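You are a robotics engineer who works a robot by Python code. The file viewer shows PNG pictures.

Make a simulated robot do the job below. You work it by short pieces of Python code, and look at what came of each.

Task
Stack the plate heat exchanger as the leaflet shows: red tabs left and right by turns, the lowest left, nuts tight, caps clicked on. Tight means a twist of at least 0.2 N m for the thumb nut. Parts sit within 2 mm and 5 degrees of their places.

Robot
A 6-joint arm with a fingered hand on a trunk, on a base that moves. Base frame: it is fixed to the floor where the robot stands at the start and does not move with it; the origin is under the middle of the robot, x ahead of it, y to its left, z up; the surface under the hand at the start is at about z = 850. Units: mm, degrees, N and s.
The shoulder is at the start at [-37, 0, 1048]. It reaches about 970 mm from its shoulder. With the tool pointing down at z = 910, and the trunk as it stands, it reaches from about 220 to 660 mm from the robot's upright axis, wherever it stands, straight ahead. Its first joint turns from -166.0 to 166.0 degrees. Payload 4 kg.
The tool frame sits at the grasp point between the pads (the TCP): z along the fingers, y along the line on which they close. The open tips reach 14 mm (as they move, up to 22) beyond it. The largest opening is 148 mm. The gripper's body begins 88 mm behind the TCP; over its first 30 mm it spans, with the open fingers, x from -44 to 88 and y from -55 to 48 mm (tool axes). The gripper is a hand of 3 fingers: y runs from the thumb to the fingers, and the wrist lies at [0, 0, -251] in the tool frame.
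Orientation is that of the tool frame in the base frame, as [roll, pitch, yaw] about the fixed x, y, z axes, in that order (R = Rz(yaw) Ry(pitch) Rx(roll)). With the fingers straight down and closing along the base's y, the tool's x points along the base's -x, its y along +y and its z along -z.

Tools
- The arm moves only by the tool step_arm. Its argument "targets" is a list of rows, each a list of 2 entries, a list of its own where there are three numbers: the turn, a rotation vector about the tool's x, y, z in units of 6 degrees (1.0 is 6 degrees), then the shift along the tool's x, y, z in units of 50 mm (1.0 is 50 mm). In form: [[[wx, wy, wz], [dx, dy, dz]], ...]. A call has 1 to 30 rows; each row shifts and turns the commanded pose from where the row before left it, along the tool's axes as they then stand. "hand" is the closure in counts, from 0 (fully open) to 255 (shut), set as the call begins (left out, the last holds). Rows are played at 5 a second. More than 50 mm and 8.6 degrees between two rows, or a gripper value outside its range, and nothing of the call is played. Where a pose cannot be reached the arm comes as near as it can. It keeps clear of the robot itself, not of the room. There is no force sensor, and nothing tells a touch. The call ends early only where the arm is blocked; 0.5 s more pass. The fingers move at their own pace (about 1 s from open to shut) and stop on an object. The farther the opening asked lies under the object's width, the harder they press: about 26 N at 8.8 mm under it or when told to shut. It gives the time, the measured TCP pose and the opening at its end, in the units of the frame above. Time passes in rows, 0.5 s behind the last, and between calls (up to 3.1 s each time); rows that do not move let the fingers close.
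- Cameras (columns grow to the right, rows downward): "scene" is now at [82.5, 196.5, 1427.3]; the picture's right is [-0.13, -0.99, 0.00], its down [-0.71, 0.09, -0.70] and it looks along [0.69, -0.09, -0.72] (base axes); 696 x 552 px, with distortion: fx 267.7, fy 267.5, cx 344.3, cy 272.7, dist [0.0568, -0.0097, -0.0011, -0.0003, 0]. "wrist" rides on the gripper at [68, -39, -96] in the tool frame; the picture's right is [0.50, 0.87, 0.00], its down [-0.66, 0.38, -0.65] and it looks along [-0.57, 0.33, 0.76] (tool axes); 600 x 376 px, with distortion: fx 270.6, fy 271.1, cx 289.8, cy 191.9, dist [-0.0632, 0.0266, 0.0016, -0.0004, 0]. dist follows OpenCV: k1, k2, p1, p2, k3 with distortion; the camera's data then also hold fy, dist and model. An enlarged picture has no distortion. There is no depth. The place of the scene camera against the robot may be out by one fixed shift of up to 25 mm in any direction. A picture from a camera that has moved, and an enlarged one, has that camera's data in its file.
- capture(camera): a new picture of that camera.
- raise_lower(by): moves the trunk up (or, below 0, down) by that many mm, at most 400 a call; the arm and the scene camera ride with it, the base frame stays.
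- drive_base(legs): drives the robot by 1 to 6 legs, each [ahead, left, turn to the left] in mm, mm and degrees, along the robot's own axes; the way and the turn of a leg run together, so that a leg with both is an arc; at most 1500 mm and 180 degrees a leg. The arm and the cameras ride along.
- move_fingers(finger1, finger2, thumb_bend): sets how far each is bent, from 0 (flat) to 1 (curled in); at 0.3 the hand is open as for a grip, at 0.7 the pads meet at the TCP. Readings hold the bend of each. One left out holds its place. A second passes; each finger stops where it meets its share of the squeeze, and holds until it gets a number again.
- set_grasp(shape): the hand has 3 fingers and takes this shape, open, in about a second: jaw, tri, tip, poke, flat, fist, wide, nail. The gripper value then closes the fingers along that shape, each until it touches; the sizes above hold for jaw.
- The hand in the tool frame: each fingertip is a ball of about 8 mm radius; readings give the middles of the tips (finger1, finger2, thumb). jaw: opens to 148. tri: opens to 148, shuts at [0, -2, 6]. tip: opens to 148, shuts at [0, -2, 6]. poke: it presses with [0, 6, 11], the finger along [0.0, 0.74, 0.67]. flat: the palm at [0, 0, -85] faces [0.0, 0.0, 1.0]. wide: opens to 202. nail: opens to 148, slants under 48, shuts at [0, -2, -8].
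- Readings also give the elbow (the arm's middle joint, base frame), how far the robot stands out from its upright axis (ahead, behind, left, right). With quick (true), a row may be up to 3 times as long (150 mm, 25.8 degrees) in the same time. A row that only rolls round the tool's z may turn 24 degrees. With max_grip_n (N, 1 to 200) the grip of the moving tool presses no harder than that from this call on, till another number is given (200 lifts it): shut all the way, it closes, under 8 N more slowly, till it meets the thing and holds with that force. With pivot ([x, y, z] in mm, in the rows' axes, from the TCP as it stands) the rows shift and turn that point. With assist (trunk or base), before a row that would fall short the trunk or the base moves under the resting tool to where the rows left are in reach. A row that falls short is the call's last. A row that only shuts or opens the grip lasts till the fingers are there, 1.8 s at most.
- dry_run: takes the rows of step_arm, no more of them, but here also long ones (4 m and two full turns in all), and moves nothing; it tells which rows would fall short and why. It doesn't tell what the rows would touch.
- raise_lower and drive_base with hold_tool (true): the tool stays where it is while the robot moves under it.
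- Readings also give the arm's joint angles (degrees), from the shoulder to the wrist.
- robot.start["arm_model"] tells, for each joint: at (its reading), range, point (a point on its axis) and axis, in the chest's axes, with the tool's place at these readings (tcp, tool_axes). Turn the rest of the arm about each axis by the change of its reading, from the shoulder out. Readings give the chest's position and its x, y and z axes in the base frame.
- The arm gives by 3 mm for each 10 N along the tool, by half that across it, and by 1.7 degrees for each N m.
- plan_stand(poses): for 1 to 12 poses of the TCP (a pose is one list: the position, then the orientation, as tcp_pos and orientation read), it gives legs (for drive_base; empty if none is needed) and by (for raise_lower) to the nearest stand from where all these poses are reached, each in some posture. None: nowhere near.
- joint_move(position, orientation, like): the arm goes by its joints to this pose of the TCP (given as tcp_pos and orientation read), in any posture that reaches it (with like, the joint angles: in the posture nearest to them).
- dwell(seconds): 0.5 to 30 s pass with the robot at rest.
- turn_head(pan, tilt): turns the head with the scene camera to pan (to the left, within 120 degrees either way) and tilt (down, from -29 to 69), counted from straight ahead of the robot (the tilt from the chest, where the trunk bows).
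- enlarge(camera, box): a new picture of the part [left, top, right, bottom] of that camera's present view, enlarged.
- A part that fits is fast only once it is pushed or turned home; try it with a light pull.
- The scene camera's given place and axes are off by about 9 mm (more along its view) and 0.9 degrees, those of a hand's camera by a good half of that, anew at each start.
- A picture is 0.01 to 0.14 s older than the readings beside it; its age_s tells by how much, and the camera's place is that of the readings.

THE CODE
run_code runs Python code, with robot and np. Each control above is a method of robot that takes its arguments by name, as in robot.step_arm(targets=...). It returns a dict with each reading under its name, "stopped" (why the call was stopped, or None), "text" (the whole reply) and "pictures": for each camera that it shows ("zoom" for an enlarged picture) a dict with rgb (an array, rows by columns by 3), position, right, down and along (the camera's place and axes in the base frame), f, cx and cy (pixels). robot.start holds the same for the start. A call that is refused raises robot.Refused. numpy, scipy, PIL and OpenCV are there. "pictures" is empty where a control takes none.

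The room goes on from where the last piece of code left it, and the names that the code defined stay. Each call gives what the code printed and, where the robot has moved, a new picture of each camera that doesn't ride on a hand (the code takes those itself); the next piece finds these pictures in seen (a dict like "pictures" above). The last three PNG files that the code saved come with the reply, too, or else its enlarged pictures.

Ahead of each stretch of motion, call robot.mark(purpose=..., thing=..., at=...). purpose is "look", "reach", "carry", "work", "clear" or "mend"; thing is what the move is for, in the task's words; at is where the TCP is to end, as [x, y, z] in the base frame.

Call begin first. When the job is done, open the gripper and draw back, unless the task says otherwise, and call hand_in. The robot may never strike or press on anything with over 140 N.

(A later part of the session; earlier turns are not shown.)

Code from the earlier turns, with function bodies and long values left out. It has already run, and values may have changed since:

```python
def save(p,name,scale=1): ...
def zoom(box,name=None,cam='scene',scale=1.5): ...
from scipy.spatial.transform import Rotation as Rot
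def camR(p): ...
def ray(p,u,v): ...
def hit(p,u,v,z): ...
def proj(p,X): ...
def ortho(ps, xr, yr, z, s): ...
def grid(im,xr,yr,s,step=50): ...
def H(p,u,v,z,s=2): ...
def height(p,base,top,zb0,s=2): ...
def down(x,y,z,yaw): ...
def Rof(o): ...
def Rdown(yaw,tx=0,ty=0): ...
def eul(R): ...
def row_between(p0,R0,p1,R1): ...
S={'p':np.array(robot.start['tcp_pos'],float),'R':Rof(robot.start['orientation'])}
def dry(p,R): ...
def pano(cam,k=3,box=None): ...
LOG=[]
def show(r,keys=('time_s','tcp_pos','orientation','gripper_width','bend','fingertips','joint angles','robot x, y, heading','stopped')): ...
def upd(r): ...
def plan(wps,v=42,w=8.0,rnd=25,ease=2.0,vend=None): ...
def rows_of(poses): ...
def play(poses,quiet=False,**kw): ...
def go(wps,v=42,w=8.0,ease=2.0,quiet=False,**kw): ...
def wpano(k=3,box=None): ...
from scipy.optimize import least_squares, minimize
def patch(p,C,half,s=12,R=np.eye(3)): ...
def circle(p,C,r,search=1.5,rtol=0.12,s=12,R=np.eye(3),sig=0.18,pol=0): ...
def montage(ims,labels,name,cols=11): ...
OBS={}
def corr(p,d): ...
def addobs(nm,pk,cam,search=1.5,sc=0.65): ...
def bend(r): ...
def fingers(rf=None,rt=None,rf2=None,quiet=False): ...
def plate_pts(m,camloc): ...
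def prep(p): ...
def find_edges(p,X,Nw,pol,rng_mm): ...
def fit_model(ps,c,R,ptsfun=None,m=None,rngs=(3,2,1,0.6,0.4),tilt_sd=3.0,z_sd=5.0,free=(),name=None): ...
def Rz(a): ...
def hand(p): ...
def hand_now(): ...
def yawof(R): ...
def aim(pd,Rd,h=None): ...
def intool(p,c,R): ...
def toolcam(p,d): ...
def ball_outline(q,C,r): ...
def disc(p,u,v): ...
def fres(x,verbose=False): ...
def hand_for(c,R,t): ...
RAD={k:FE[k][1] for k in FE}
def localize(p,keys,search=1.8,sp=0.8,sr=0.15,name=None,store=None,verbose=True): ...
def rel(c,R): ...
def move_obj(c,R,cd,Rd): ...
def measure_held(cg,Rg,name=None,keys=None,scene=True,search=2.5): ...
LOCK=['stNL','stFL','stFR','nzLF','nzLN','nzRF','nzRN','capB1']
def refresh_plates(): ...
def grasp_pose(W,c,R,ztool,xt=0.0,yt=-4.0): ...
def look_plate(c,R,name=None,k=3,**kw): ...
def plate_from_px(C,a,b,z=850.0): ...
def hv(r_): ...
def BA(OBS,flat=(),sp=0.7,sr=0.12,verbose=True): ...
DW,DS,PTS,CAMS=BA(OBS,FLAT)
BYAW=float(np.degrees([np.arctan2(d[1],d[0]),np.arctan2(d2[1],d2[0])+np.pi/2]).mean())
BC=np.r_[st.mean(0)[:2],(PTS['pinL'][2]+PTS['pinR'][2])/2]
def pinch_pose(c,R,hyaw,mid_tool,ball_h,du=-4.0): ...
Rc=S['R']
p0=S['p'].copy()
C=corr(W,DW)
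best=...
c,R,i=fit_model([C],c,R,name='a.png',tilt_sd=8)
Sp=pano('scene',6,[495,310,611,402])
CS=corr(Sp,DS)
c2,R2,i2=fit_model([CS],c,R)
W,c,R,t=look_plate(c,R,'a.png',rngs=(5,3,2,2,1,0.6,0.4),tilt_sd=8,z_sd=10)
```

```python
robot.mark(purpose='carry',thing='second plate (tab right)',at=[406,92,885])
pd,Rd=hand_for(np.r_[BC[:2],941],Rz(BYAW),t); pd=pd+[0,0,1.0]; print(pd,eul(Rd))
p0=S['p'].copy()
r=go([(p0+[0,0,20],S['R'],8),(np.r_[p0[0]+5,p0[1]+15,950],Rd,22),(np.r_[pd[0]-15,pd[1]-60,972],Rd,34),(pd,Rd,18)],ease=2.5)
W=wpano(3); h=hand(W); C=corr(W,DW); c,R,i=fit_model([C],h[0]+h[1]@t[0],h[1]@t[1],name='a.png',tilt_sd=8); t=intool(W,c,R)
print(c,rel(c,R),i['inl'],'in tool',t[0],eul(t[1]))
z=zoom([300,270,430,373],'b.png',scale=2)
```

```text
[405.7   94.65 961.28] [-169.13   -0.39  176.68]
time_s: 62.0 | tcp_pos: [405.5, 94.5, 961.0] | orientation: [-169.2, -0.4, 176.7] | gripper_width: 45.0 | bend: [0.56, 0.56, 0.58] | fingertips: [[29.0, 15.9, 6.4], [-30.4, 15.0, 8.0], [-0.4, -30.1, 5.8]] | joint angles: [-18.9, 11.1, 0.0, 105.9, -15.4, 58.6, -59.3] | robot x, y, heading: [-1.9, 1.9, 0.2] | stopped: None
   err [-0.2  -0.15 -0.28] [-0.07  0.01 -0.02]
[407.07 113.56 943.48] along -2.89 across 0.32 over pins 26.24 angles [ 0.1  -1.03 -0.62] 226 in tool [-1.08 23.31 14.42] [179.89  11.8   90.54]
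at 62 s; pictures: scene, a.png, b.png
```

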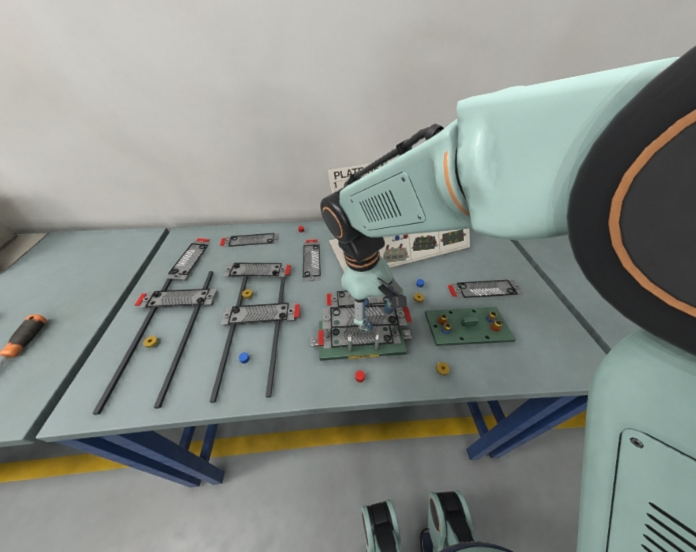

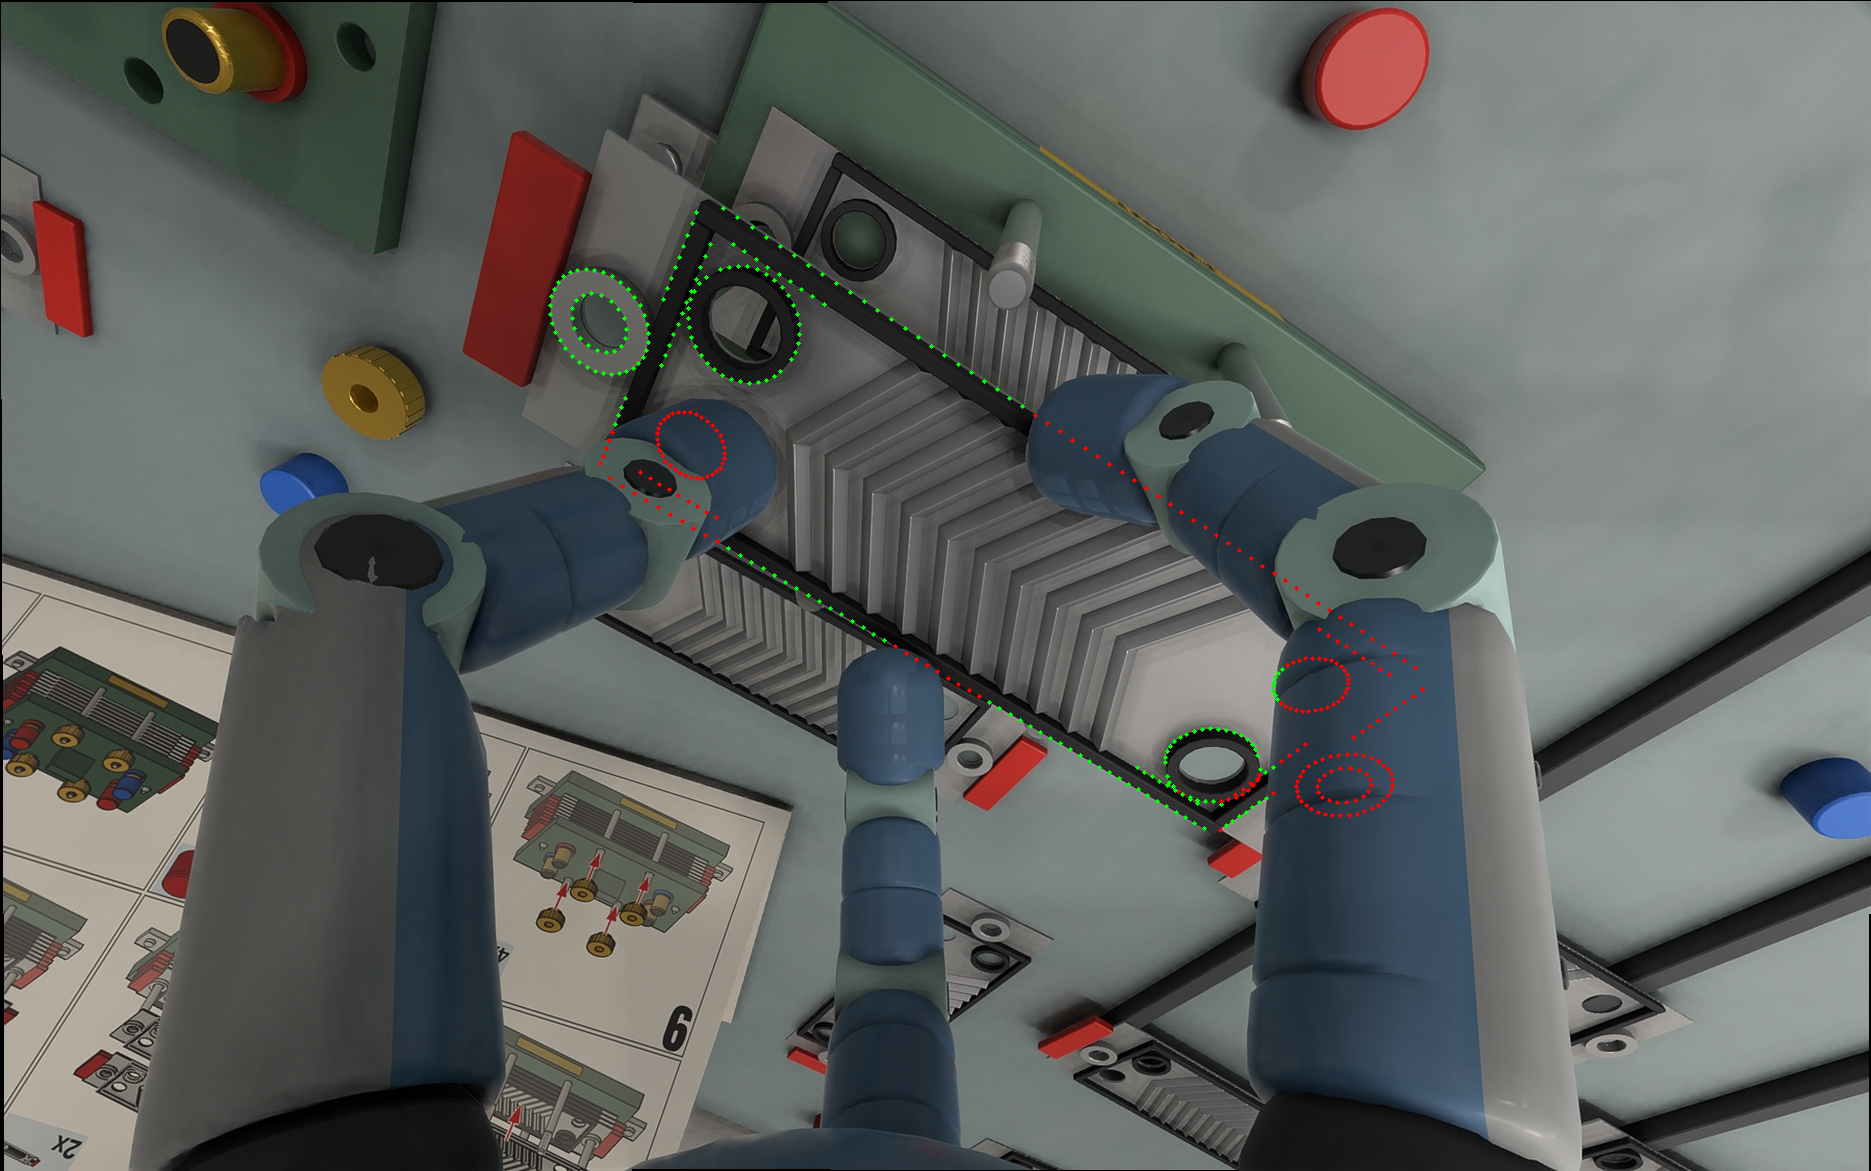

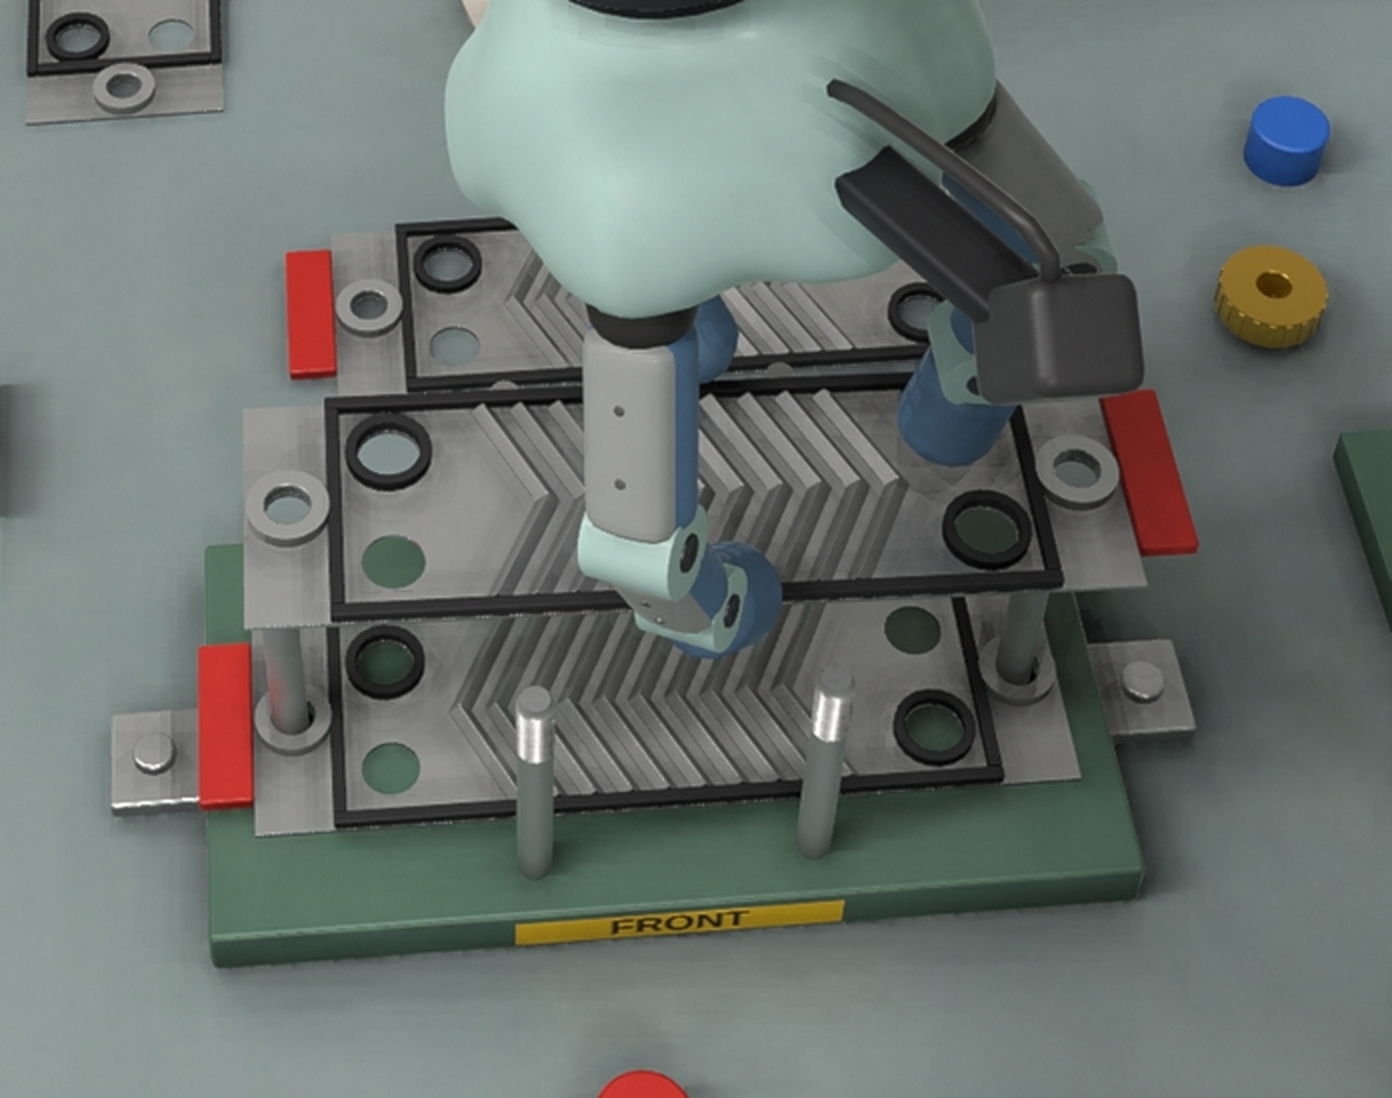

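```python
def localize(p,keys,search=1.8,sp=0.8,sr=0.15,name=None,store=None,verbose=True):
    """two passes; a consensus start so that hidden landmarks drop out"""
    h,w=p['rgb'].shape[:2]; prep(p); uvs={};ims=[];lb=[]
    for k in keys:
        u,v=proj(p,PTS[k])
        if not(8<u<w-8 and 8<v<h-8): continue
        if k[:4]!='capB' and p['mask'][int(v),int(u)]: continue
        uv,X,rr,vis,sc=circle(p,PTS[k],RAD[k],search=search,rtol=0.0); uvs[k]=uv; ims.append(vis); lb.append(k)
    ks=list(uvs); X=np.array([PTS[k] for k in ks]); U=np.array([uvs[k] for k in ks])
    def solve(idx,d0=np.zeros(6)): return least_squares(lambda d:np.r_[((proj(corr(p,d),X[idx])-U[idx])/0.6).ravel(),d[:3]/sp,d[3:]/sr],d0)
    import itertools; best=None
    for idx in itertools.combinations(range(len(ks)),min(3,len(ks))):
        s=solve(list(idx)); e=np.linalg.norm(proj(corr(p,s.x),X)-U,axis=1); sc=np.minimum(e,3).sum()+0.3*((s.x[:3]/sp)**2).sum()+0.3*((s.x[3:]/sr)**2).sum()
        if best is None or sc<best[0]: best=(sc,s.x,e)
    idx=np.where(best[2]<3)[0]; s=solve(idx,best[1]); e=np.linalg.norm(proj(corr(p,s.x),X)-U,axis=1)
    if verbose: print('  loc',s.x,{k:round(float(a),1) for k,a in zip(ks,e)})
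    if name: montage(ims,lb,name)
    if store:
        for k,a in zip(ks,e):
            if a<2: OBS[(store,k)]=uvs[k]
    return corr(p,s.x)
SKEYS=['stNL','stNR','lugL','lugR','capR1','nut1','capB1']
def measure_held(cg,Rg,name=None,keys=None,scene=True,search=2.5,W=None):
    W=W or wpano(3); C0=corr(W,DW); c,R,i=fit_model([C0],cg,Rg,tilt_sd=8); t=intool(W,c,R)
    C=localize(C0,keys or LOCK,search=search,sp=1.5,sr=0.2)
    c=C['position']+camR(C)@camR(C0).T@(c-C0['position']); R=camR(C)@camR(C0).T@R
    c,R,i=fit_model([C],c,R,name=name,rngs=(0.6,0.4),tilt_sd=8); print('  wrist:',rel(c,R),i['inl'],i['n'],'in tool',t[0],eul(t[1]))
    if scene:
        cs=corr(robot.capture(camera='scene')['pictures']['scene'],DS); uv=proj(cs,np.array([c+R@[a,b,0]+[0,0,z_] for a in(-125,125) for b in(-45,45) for z_ in(0,850-c[2])]))
        Sp=pano('scene',6,[*uv.min(0),*uv.max(0)]); CS=localize(corr(Sp,DS),SKEYS,search=2,sp=1,sr=0.1,verbose=False)
        c2,R2,i2=fit_model([CS],c,R,rngs=(1.5,1,0.6,0.4),z_sd=0.05,tilt_sd=0.1); print('  scene:',rel(c2,R2),i2['inl'],i2['n']); S['CS']=CS
    S['W']=W; S['C']=C; S['t']=t
    return c,R
LOCK2=['stNR','stFR','stFL','capR1','nut1','nzLF','e1L','e3N','capB2']
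c,R=measure_held(c,R,keys=LOCK2,W=W)
pc,Rc=move_obj(c,R,np.r_[BC[:2],923.5],Rz(BYAW)); p0=S['p'].copy()
r=go([(np.r_[pc[:2],p0[2]-8],Rc,8),(pc,Rc,8)],ease=1.5)
c,R=measure_held(np.r_[BC[:2],923.5],Rz(BYAW),'a.png',keys=LOCK2); save(S['CS'],'b.png',1.5)
```

```text
loc [-1.32 -0.08  0.44  0.1   0.04  0.14] {'stNR': 0.6, 'stFR': 0.7, 'stFL': 6.7, 'capR1': 0.7, 'nut1': 0.2, 'nzLF': 0.8, 'e1L': 0.1, 'e3N': 0.2, 'capB2': 0.5}
  wrist: along -4.00 across -0.32 over pins 25.94 angles [ 0.23 -1.08 -0.73] 227 239 in tool [-1.08 23.31 14.42] [179.89  11.8   90.54]
  scene: along -3.94 across -0.35 over pins 25.94 angles [ 0.24 -1.05 -0.79] 368 372
time_s: 63.5 | tcp_pos: [405.4, 97.7, 942.2] | orientation: [-168.2, -0.2, 177.5] | gripper_width: 45.1 | bend: [0.56, 0.56, 0.58] | fingertips: [[29.0, 15.9, 6.4], [-30.2, 15.9, 6.7], [-0.4, -30.1, 5.8]] | joint angles: [-19.8, 12.9, 0.0, 106.9, -17.3, 56.4, -57.4] | robot x, y, heading: [-1.9, 1.9, 0.2] | stopped: None
   err [-0.38 -1.29  0.26] [-0.15  0.01 -0.1 ]
  loc [-0.6   0.27  1.28  0.16  0.08  0.02] {'stNR': 0.4, 'stFR': 0.2, 'stFL': 0.3, 'capR1': 0.6, 'nut1': 0.8, 'nzLF': 1.1, 'e1L': 0.2, 'e3N': 0.8}
  wrist: along 0.06 across 0.00 over pins 6.22 angles [-0.07 -0.1   0.06] 235 238 in tool [-1.04 23.41 14.5 ] [179.81  11.94  90.54]
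  scene: along 0.22 across 0.05 over pins 6.23 angles [-0.05 -0.09  0.03] 367 373
at 63 s; pictures: scene, a.png, b.png
```

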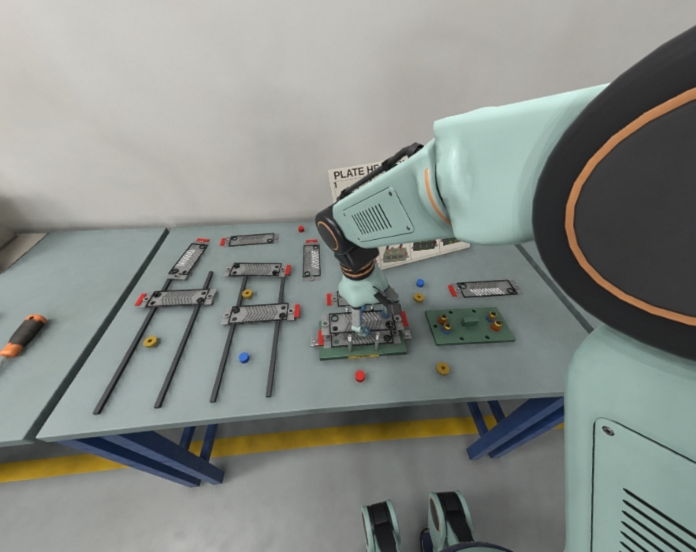

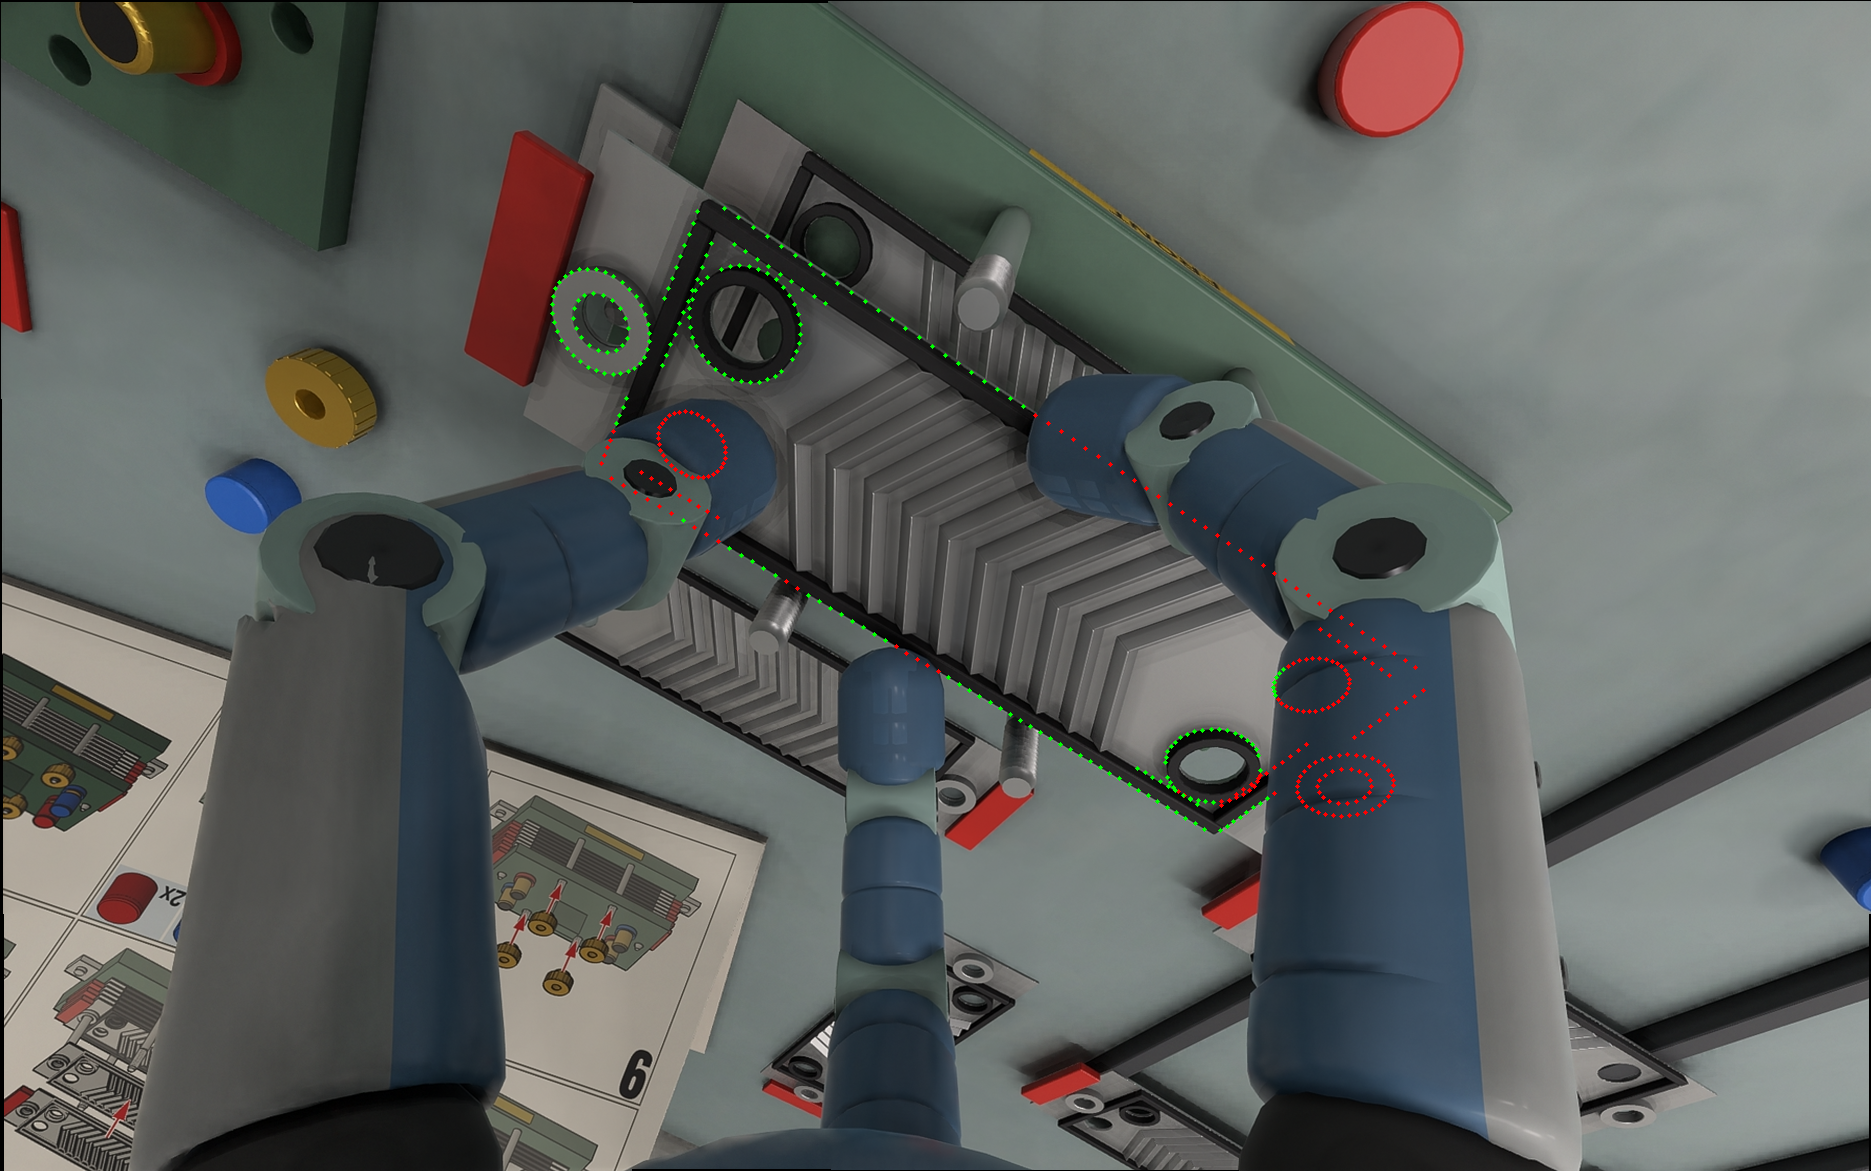

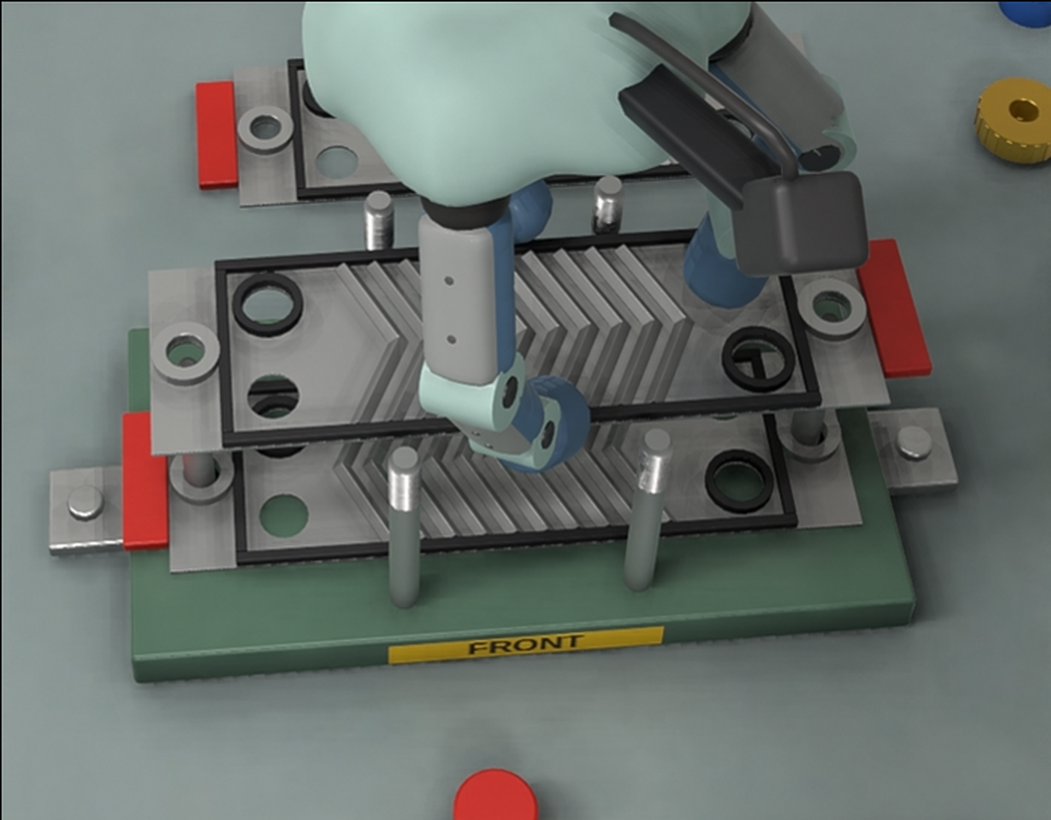

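```python
pc,Rc=move_obj(c,R,np.r_[BC[:2],874.5],Rz(BYAW)); p0=S['p'].copy()
r=go([(np.r_[pc[:2],p0[2]-12],Rc,5),(pc,Rc,10)],ease=1.2)
def peek(c,R,name=None):
    W=wpano(3); h=hand(W); t=S['t']; c2,R2,i=fit_model([corr(W,DW)],h[0]+h[1]@t[0],h[1]@t[1],name=name,tilt_sd=8); t2=intool(W,c2,R2)
    print('  peek:',rel(c2,R2),'top z',round(c2[2],1),i['inl'],'in tool',t2[0],eul(t2[1])); return c2,R2,t2,i
c,R,t,i=peek(c,R,'a.png'); z=zoom([300,270,430,373],'b.png',scale=1.5)
```

```text
!! time_s: 66.4
tcp_pos: [408.8, 101.4, 938.7]
orientation: [-169.8, 0.8, 177.5]
gripper_width: 48.3
shape: jaw
bend: [0.56, 0.55, 0.56]
fingertips: [[27.5, 18.0, 7.1], [-28.4, 20.5, 7.0], [0.1, -33.3, 6.6]]
joint angles: [-19.6, 12.9, 0.0, 107.2, -16.3, 54.4, -58.0]
elbow: [138.9, 41.7, 1379.9]
joints allow a turn about the tool's z of: [230.0, -110.0]
trunk travel left (down, up): [-200.0, 117.0]
robot x, y, heading: [-1.9, 1.9, 0.2]
stands out: [476.0, 309.0, 344.0, 260.0]
chest position: [-65.8, 0.0, 1053.2]
chest axes: [[0.9839, 0.0001, -0.1789], [0.0, 1.0, 0.0002], [0.1789, -0.0002, 0.9839]]
head pan, tilt: [-7.3, 45.7]
stopped in row 8: the arm was blocked; the commanded pose is now the measured one
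time_s: 66.4 | tcp_pos: [408.8, 101.4, 938.7] | orientation: [-169.8, 0.8, 177.5] | gripper_width: 48.3 | bend: [0.56, 0.55, 0.56] | fingertips: [[27.5, 18.0, 7.1], [-28.4, 20.5, 7.0], [0.1, -33.3, 6.6]] | joint angles: [-19.6, 12.9, 0.0, 107.2, -16.3, 54.4, -58.0] | robot x, y, heading: [-1.9, 1.9, 0.2] | stopped: stopped in row 8: the arm was blocked; the commanded pose is now the measured one
   err [ 3.01  2.44 45.7 ] [-1.85 -1.05  0.05]
  peek: along 8.78 across -1.81 over pins 0.58 angles [-13.12   1.07   2.08] top z 917.8 106 in tool [-0.45 26.12 17.34] [167.46   9.1   88.67]
at 66 s; pictures: scene, a.png, b.png
```

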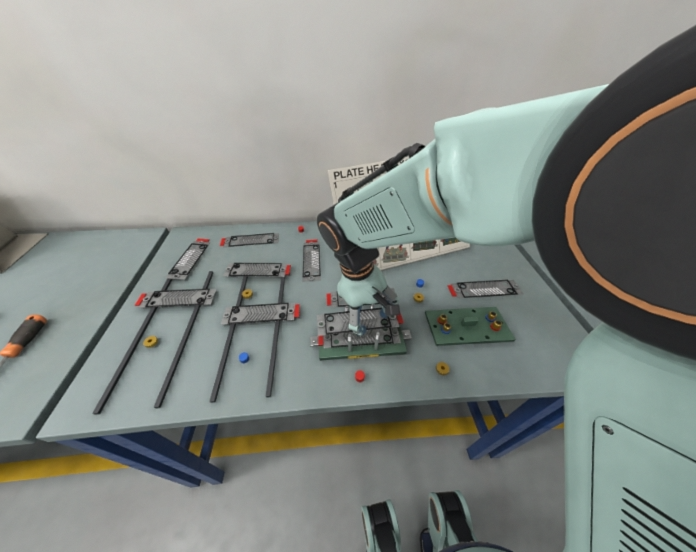

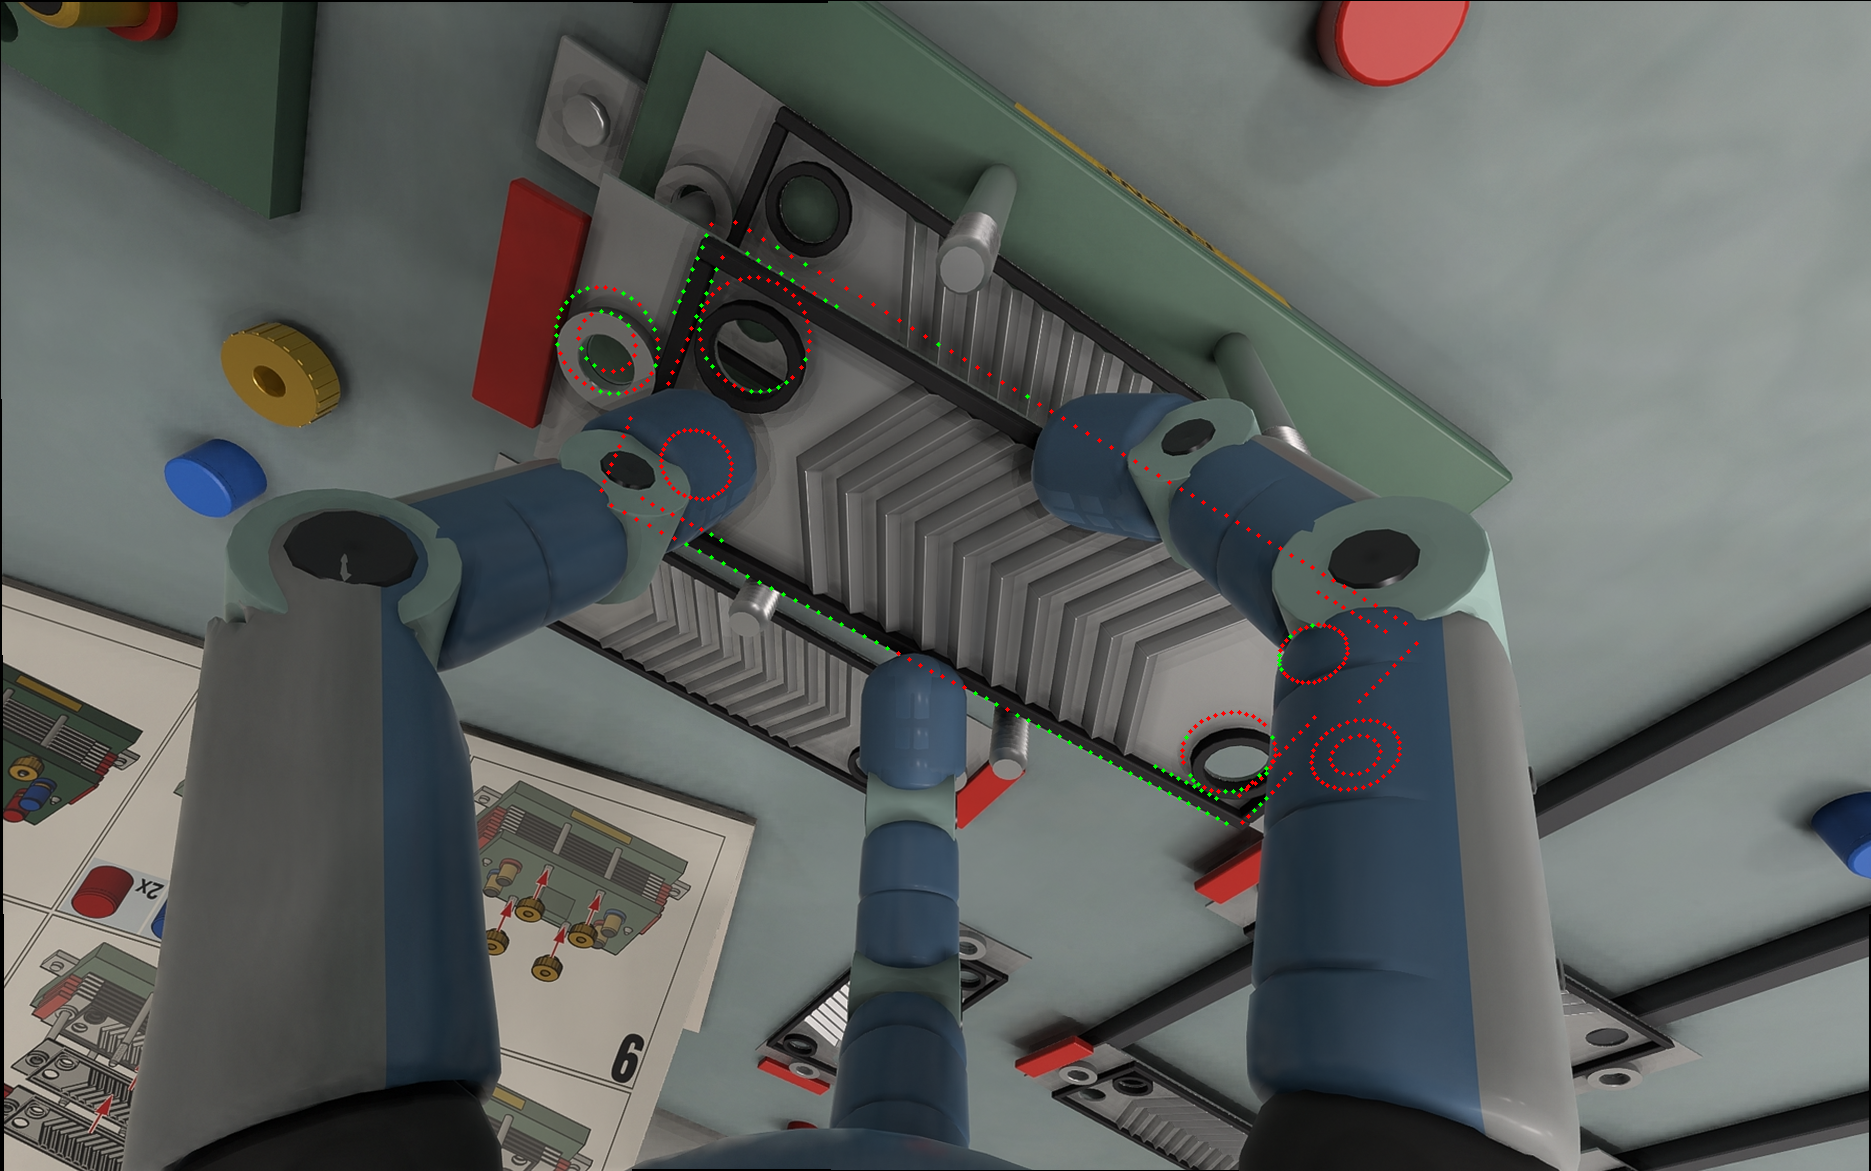

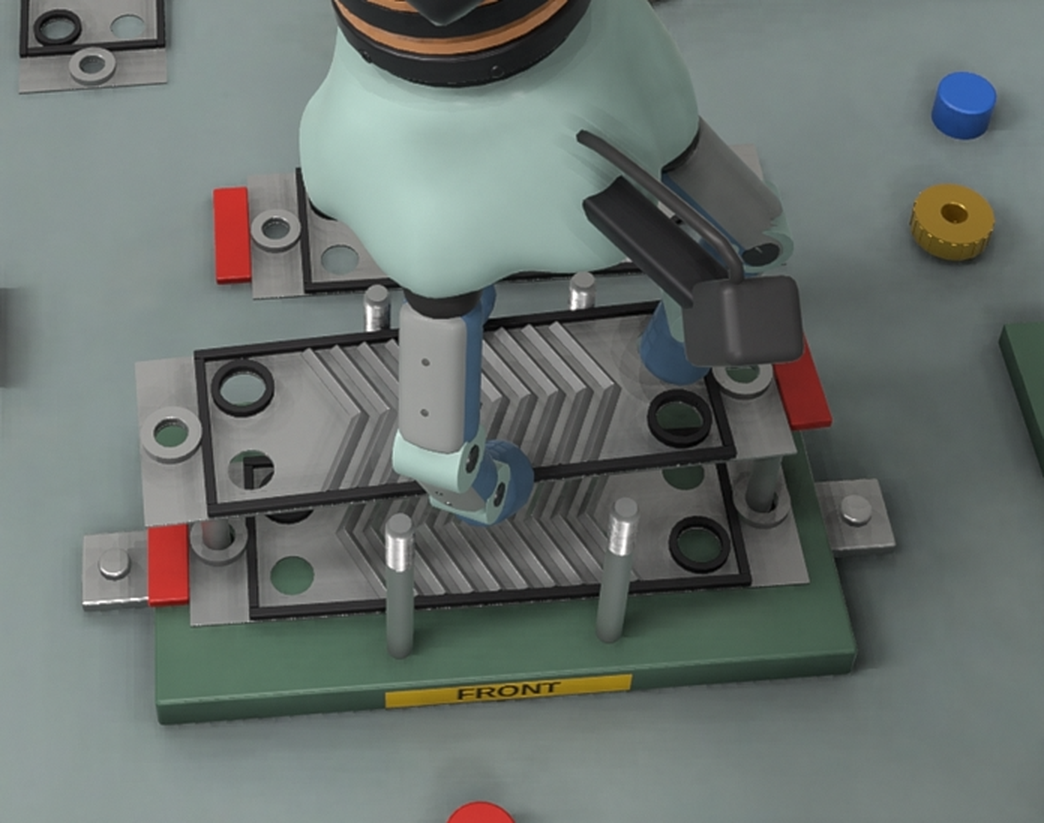

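```python
S['p'],S['R']=S['mp'].copy(),S['mR'].copy()
W=wpano(3); C0=corr(W,DW); C=localize(C0,LOCK2,search=2.5,sp=1.5,sr=0.2)
c,R=plate_from_px(C,(1350,790),(607,358),921); R=Rz(yawof(R)); print(c,yawof(R))
Sp=pano('scene',6,[300,280,416,372]); CS=localize(corr(Sp,DS),SKEYS,search=2,sp=1,sr=0.1); save(CS,'b.png',2)
best=None
for dy in (4,8):
  for yw in (87,90):
    c2,R2,i2=fit_model([CS],np.r_[BC[:2],921]+[0,dy,0],Rz(yw),rngs=(4,3,2,1,0.6),z_sd=1,tilt_sd=2)
    if best is None or i2['inl']>best[2]['inl']: best=(c2,R2,i2)
c,R,i=best; print(rel(c,R),i['inl'])
c,R,i=fit_model([C,CS],c,R,name='a.png',tilt_sd=8); print(rel(c,R),i['inl'],i['n'])
c0=C0['position']+camR(C0)@camR(C).T@(c-C['position']); t=intool(W,c0,camR(C0)@camR(C).T@R); print(t[0],eul(t[1]))
for L in LOG[-3:]: print(L['time_s'],L['cp'],L['tcp_pos'],L['fingertips'])
```

```text
loc [-2.17  0.83  0.97  0.11  0.05  0.08] {'stNR': 0.2, 'stFR': 0.2, 'stFL': 0.1, 'capR1': 0.1, 'nut1': 0.1}
[415.   125.32 921.  ] 87.65968772996735
  loc [-0.14 -0.2  -0.37 -0.01  0.03  0.02] {'stNL': 0.1, 'stNR': 0.2, 'lugL': 0.1, 'lugR': 0.4}
along 9.44 across -2.37 over pins 5.11 angles [-0.31 -1.    2.06] 236
along 9.36 across -4.51 over pins 4.53 angles [-0.39  0.22  2.78] 552 572
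[-1.31 27.23 13.06] [179.93   9.93  87.92]
62.0 [405.7   94.65 961.28] [405.5, 94.5, 961.0] [[29.0, 15.9, 6.4], [-30.4, 15.0, 8.0], [-0.4, -30.1, 5.8]]
63.5 [405.78  98.99 941.94] [405.4, 97.7, 942.2] [[29.0, 15.9, 6.4], [-30.2, 15.9, 6.7], [-0.4, -30.1, 5.8]]
66.4 [405.79  98.96 893.  ] [408.8, 101.4, 938.7] [[27.5, 18.0, 7.1], [-28.4, 20.5, 7.0], [0.1, -33.3, 6.6]]
at 66 s; pictures: b.png, a.png
```

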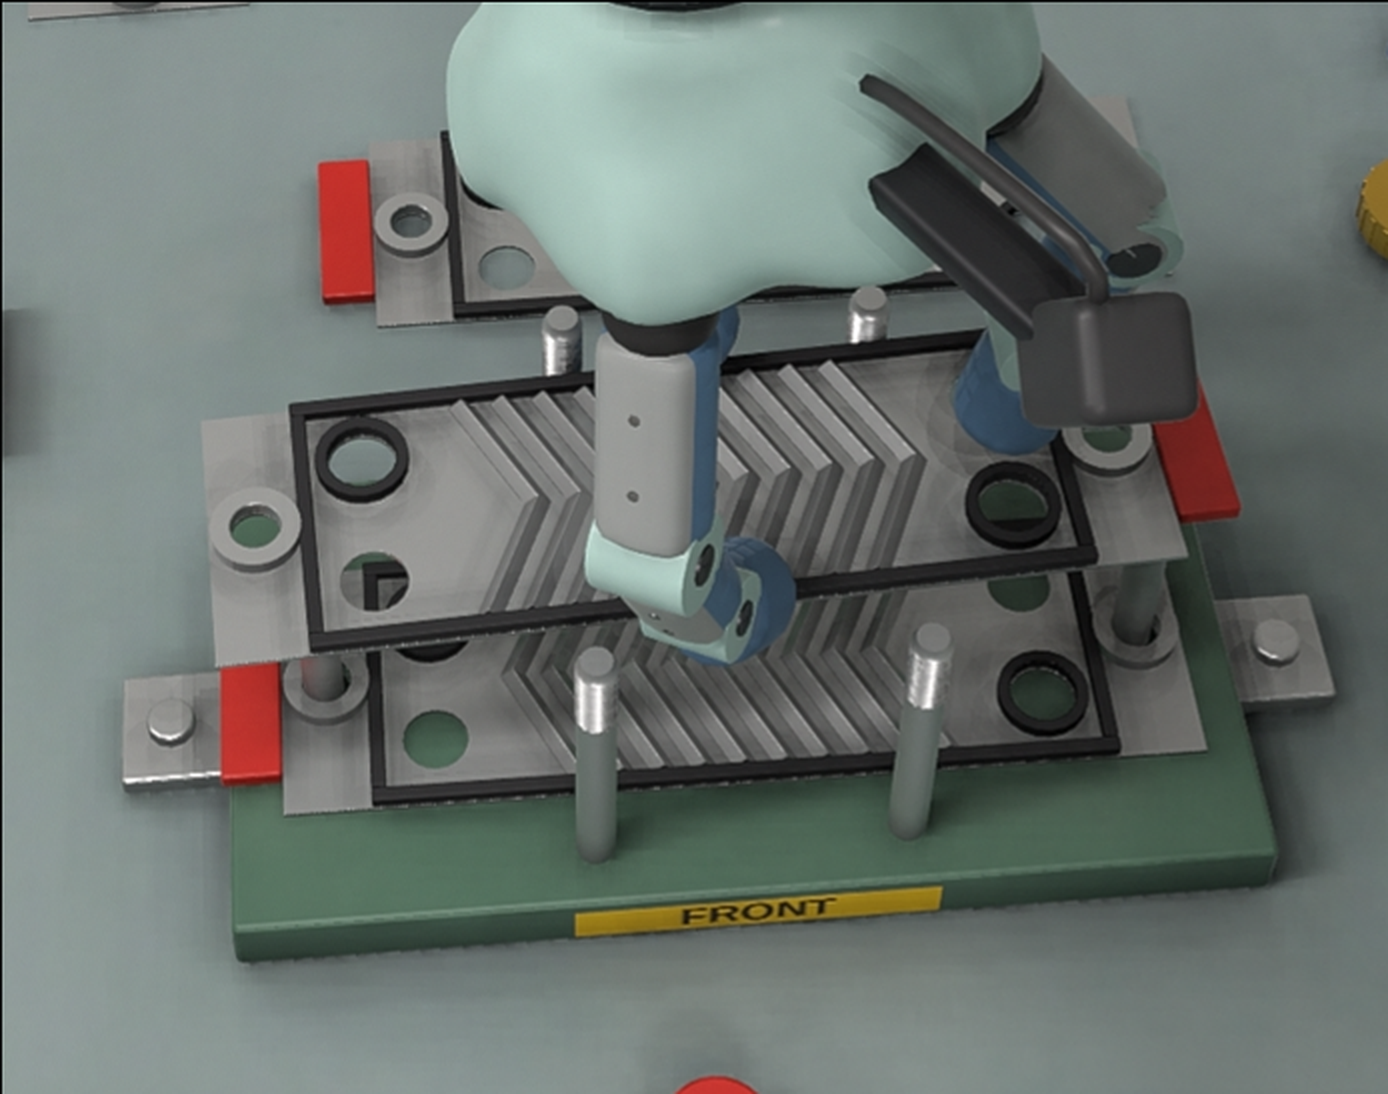

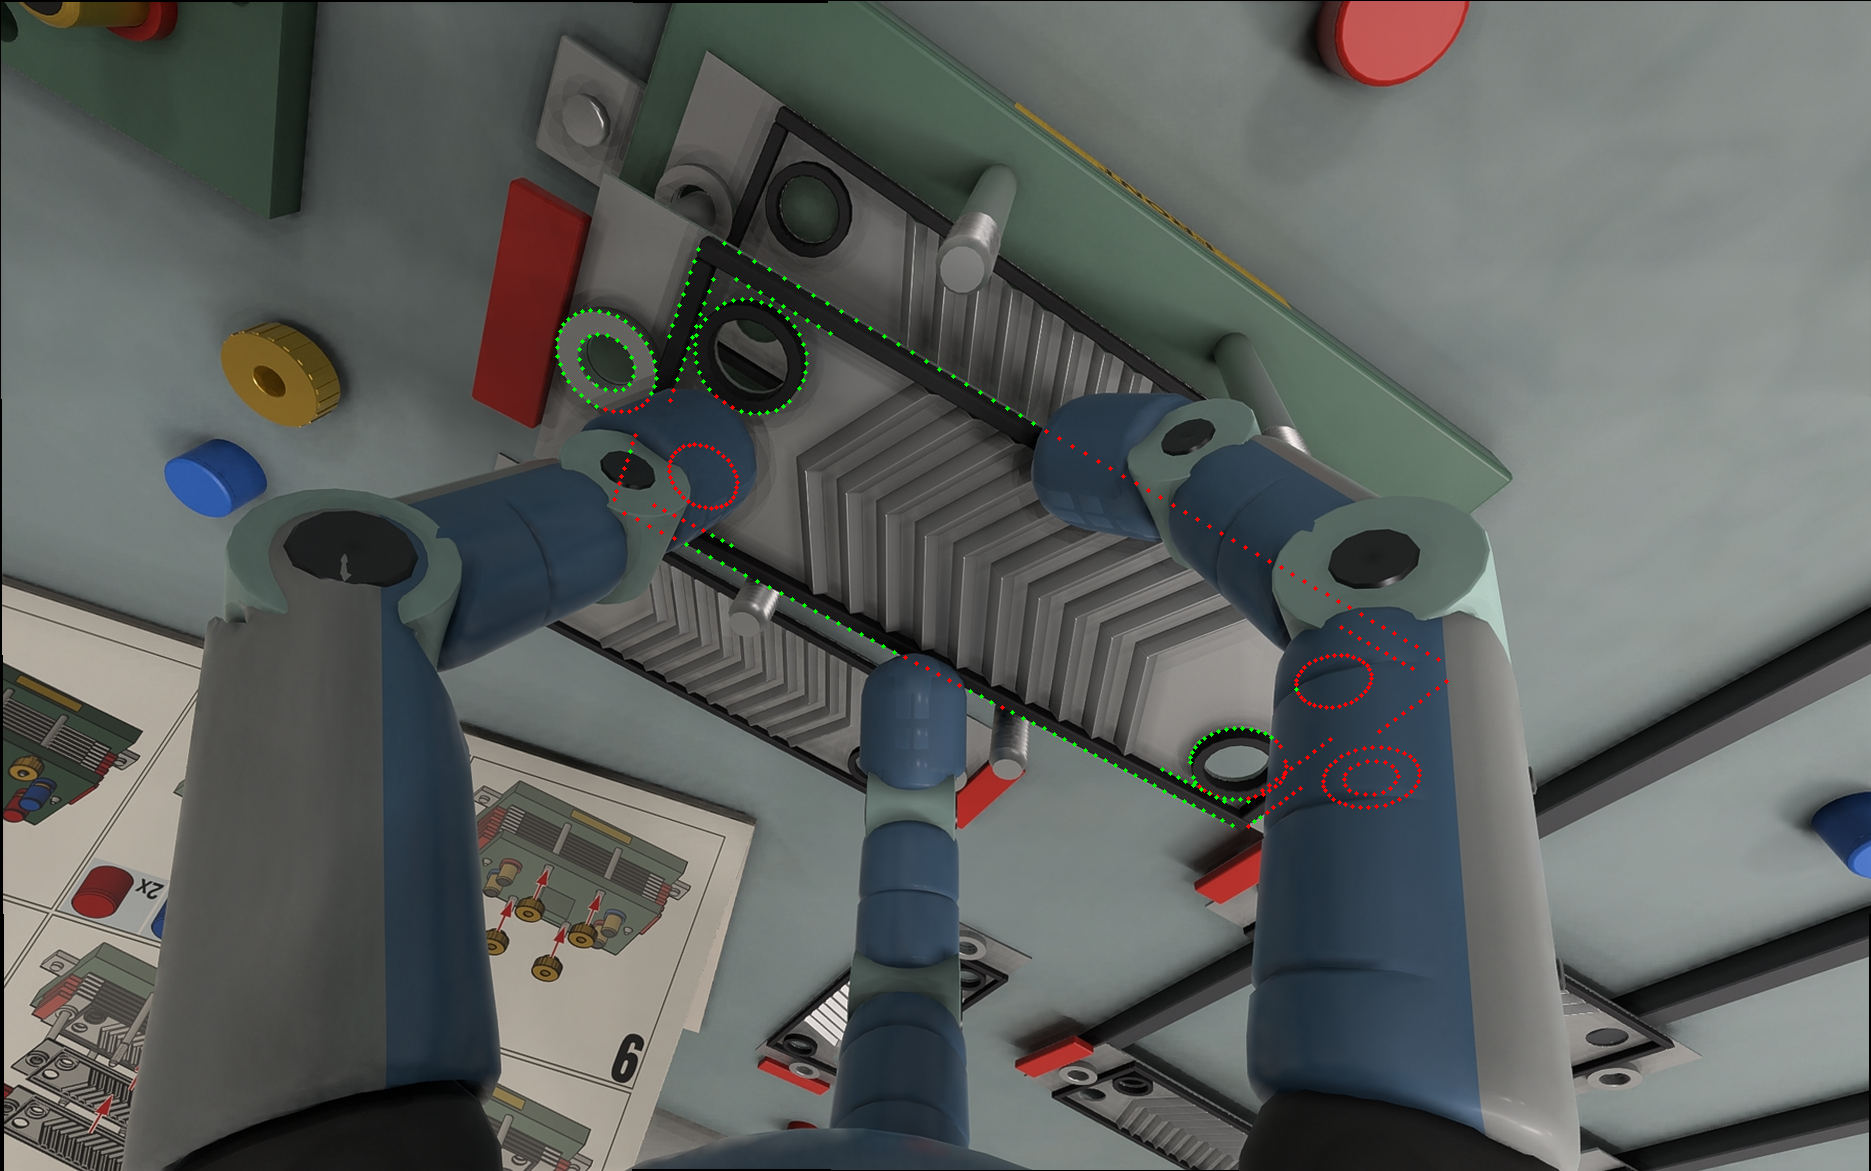

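```python
def tri(obs):
    A=np.zeros((3,3));b=np.zeros(3)
    for p,uv in obs:
        o,d=ray(p,*uv); M=np.eye(3)-np.outer(d,d); A+=M; b+=M@o
    X=np.linalg.solve(A,b); return X,[np.linalg.norm(proj(p,X)-uv) for p,uv in obs]
hp,hR=hand(W); D=camR(C)@camR(C0).T; hp=C['position']+D@(hp-C0['position']); hR=D@hR
for nm,uw,us in (('f1 mid',(1374,558),(705/2,565/2)),('f1 distal',(1188,437),(745/2,617/2)),('thumb mid',(350,548),(1135/2,259/2))):
    X,e=tri([(C,np.array(uw,float)),(CS,np.array(us))]); T=hR.T@(X-hp); print(nm,'tool',T,'plate',R.T@(X-c),np.round(e,1))
    if nm[0]=='f': print('   radial',T@[.866,.5,0],'lateral',T@[.5,-.866,0])
```

```text
f1 mid tool [ 52.23  22.09 -41.57] plate [ 6.28 53.62 54.43] [1.5 0.4]
   radial 56.277059264477245 lateral 6.9814425207722275
f1 distal tool [43.58 18.8  -9.  ] plate [-2.89 45.13 22.97] [0.7 0.3]
   radial 47.13683185163972 lateral 5.51019684758246
thumb mid tool [  8.95 -58.49 -43.39] plate [-74.28  13.27  70.32] [0.6 0.2]
at 66 s; pictures: none, as the robot has not moved
```

```python
robot.mark(purpose='mend',thing='second plate (stopped on the pin tips)',at=[405,95,941])
pc,Rc=move_obj(c,R,np.r_[BC[:2],923.5],Rz(BYAW)); p0=S['p'].copy()
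r=go([(p0+[0,0,4],S['R'],4),(pc+[0,0,2],Rc,5),(pc,Rc,3)],ease=1)
c,R=measure_held(np.r_[BC[:2],923.5],Rz(BYAW),'a.png',keys=LOCK2); save(S['CS'],'b.png',1.5)
```

```text
time_s: 67.9 | tcp_pos: [405.0, 92.5, 940.6] | orientation: [-169.8, 0.2, 174.7] | gripper_width: 50.5 | bend: [0.57, 0.57, 0.56] | fingertips: [[28.1, 16.9, 5.7], [-28.7, 15.6, 5.5], [-0.4, -31.3, 5.5]] | joint angles: [-18.4, 12.3, 0.0, 107.9, -15.7, 55.0, -56.8] | robot x, y, heading: [-1.9, 1.9, 0.2] | stopped: None
   err [2.29 0.05 0.24] [ 0.2   0.2  -0.02]
  loc [-1.49  0.36 -0.1   0.11  0.01  0.07] {'stNR': 0.3, 'stFR': 0.2, 'stFL': 0.3, 'capR1': 0.3, 'nut1': 0.4, 'nzLF': 0.5, 'e1L': 0.1, 'e3N': 0.2}
  wrist: along -0.55 across 1.00 over pins 9.24 angles [ 7.46  8.68 -5.62] 23 37 in tool [ 0.05 26.79  9.84] [-172.06    1.6    93.39]
  scene: along -1.09 across 1.73 over pins 9.24 angles [ 7.46  8.68 -6.38] 62 80
at 68 s; pictures: scene, a.png, b.png
```

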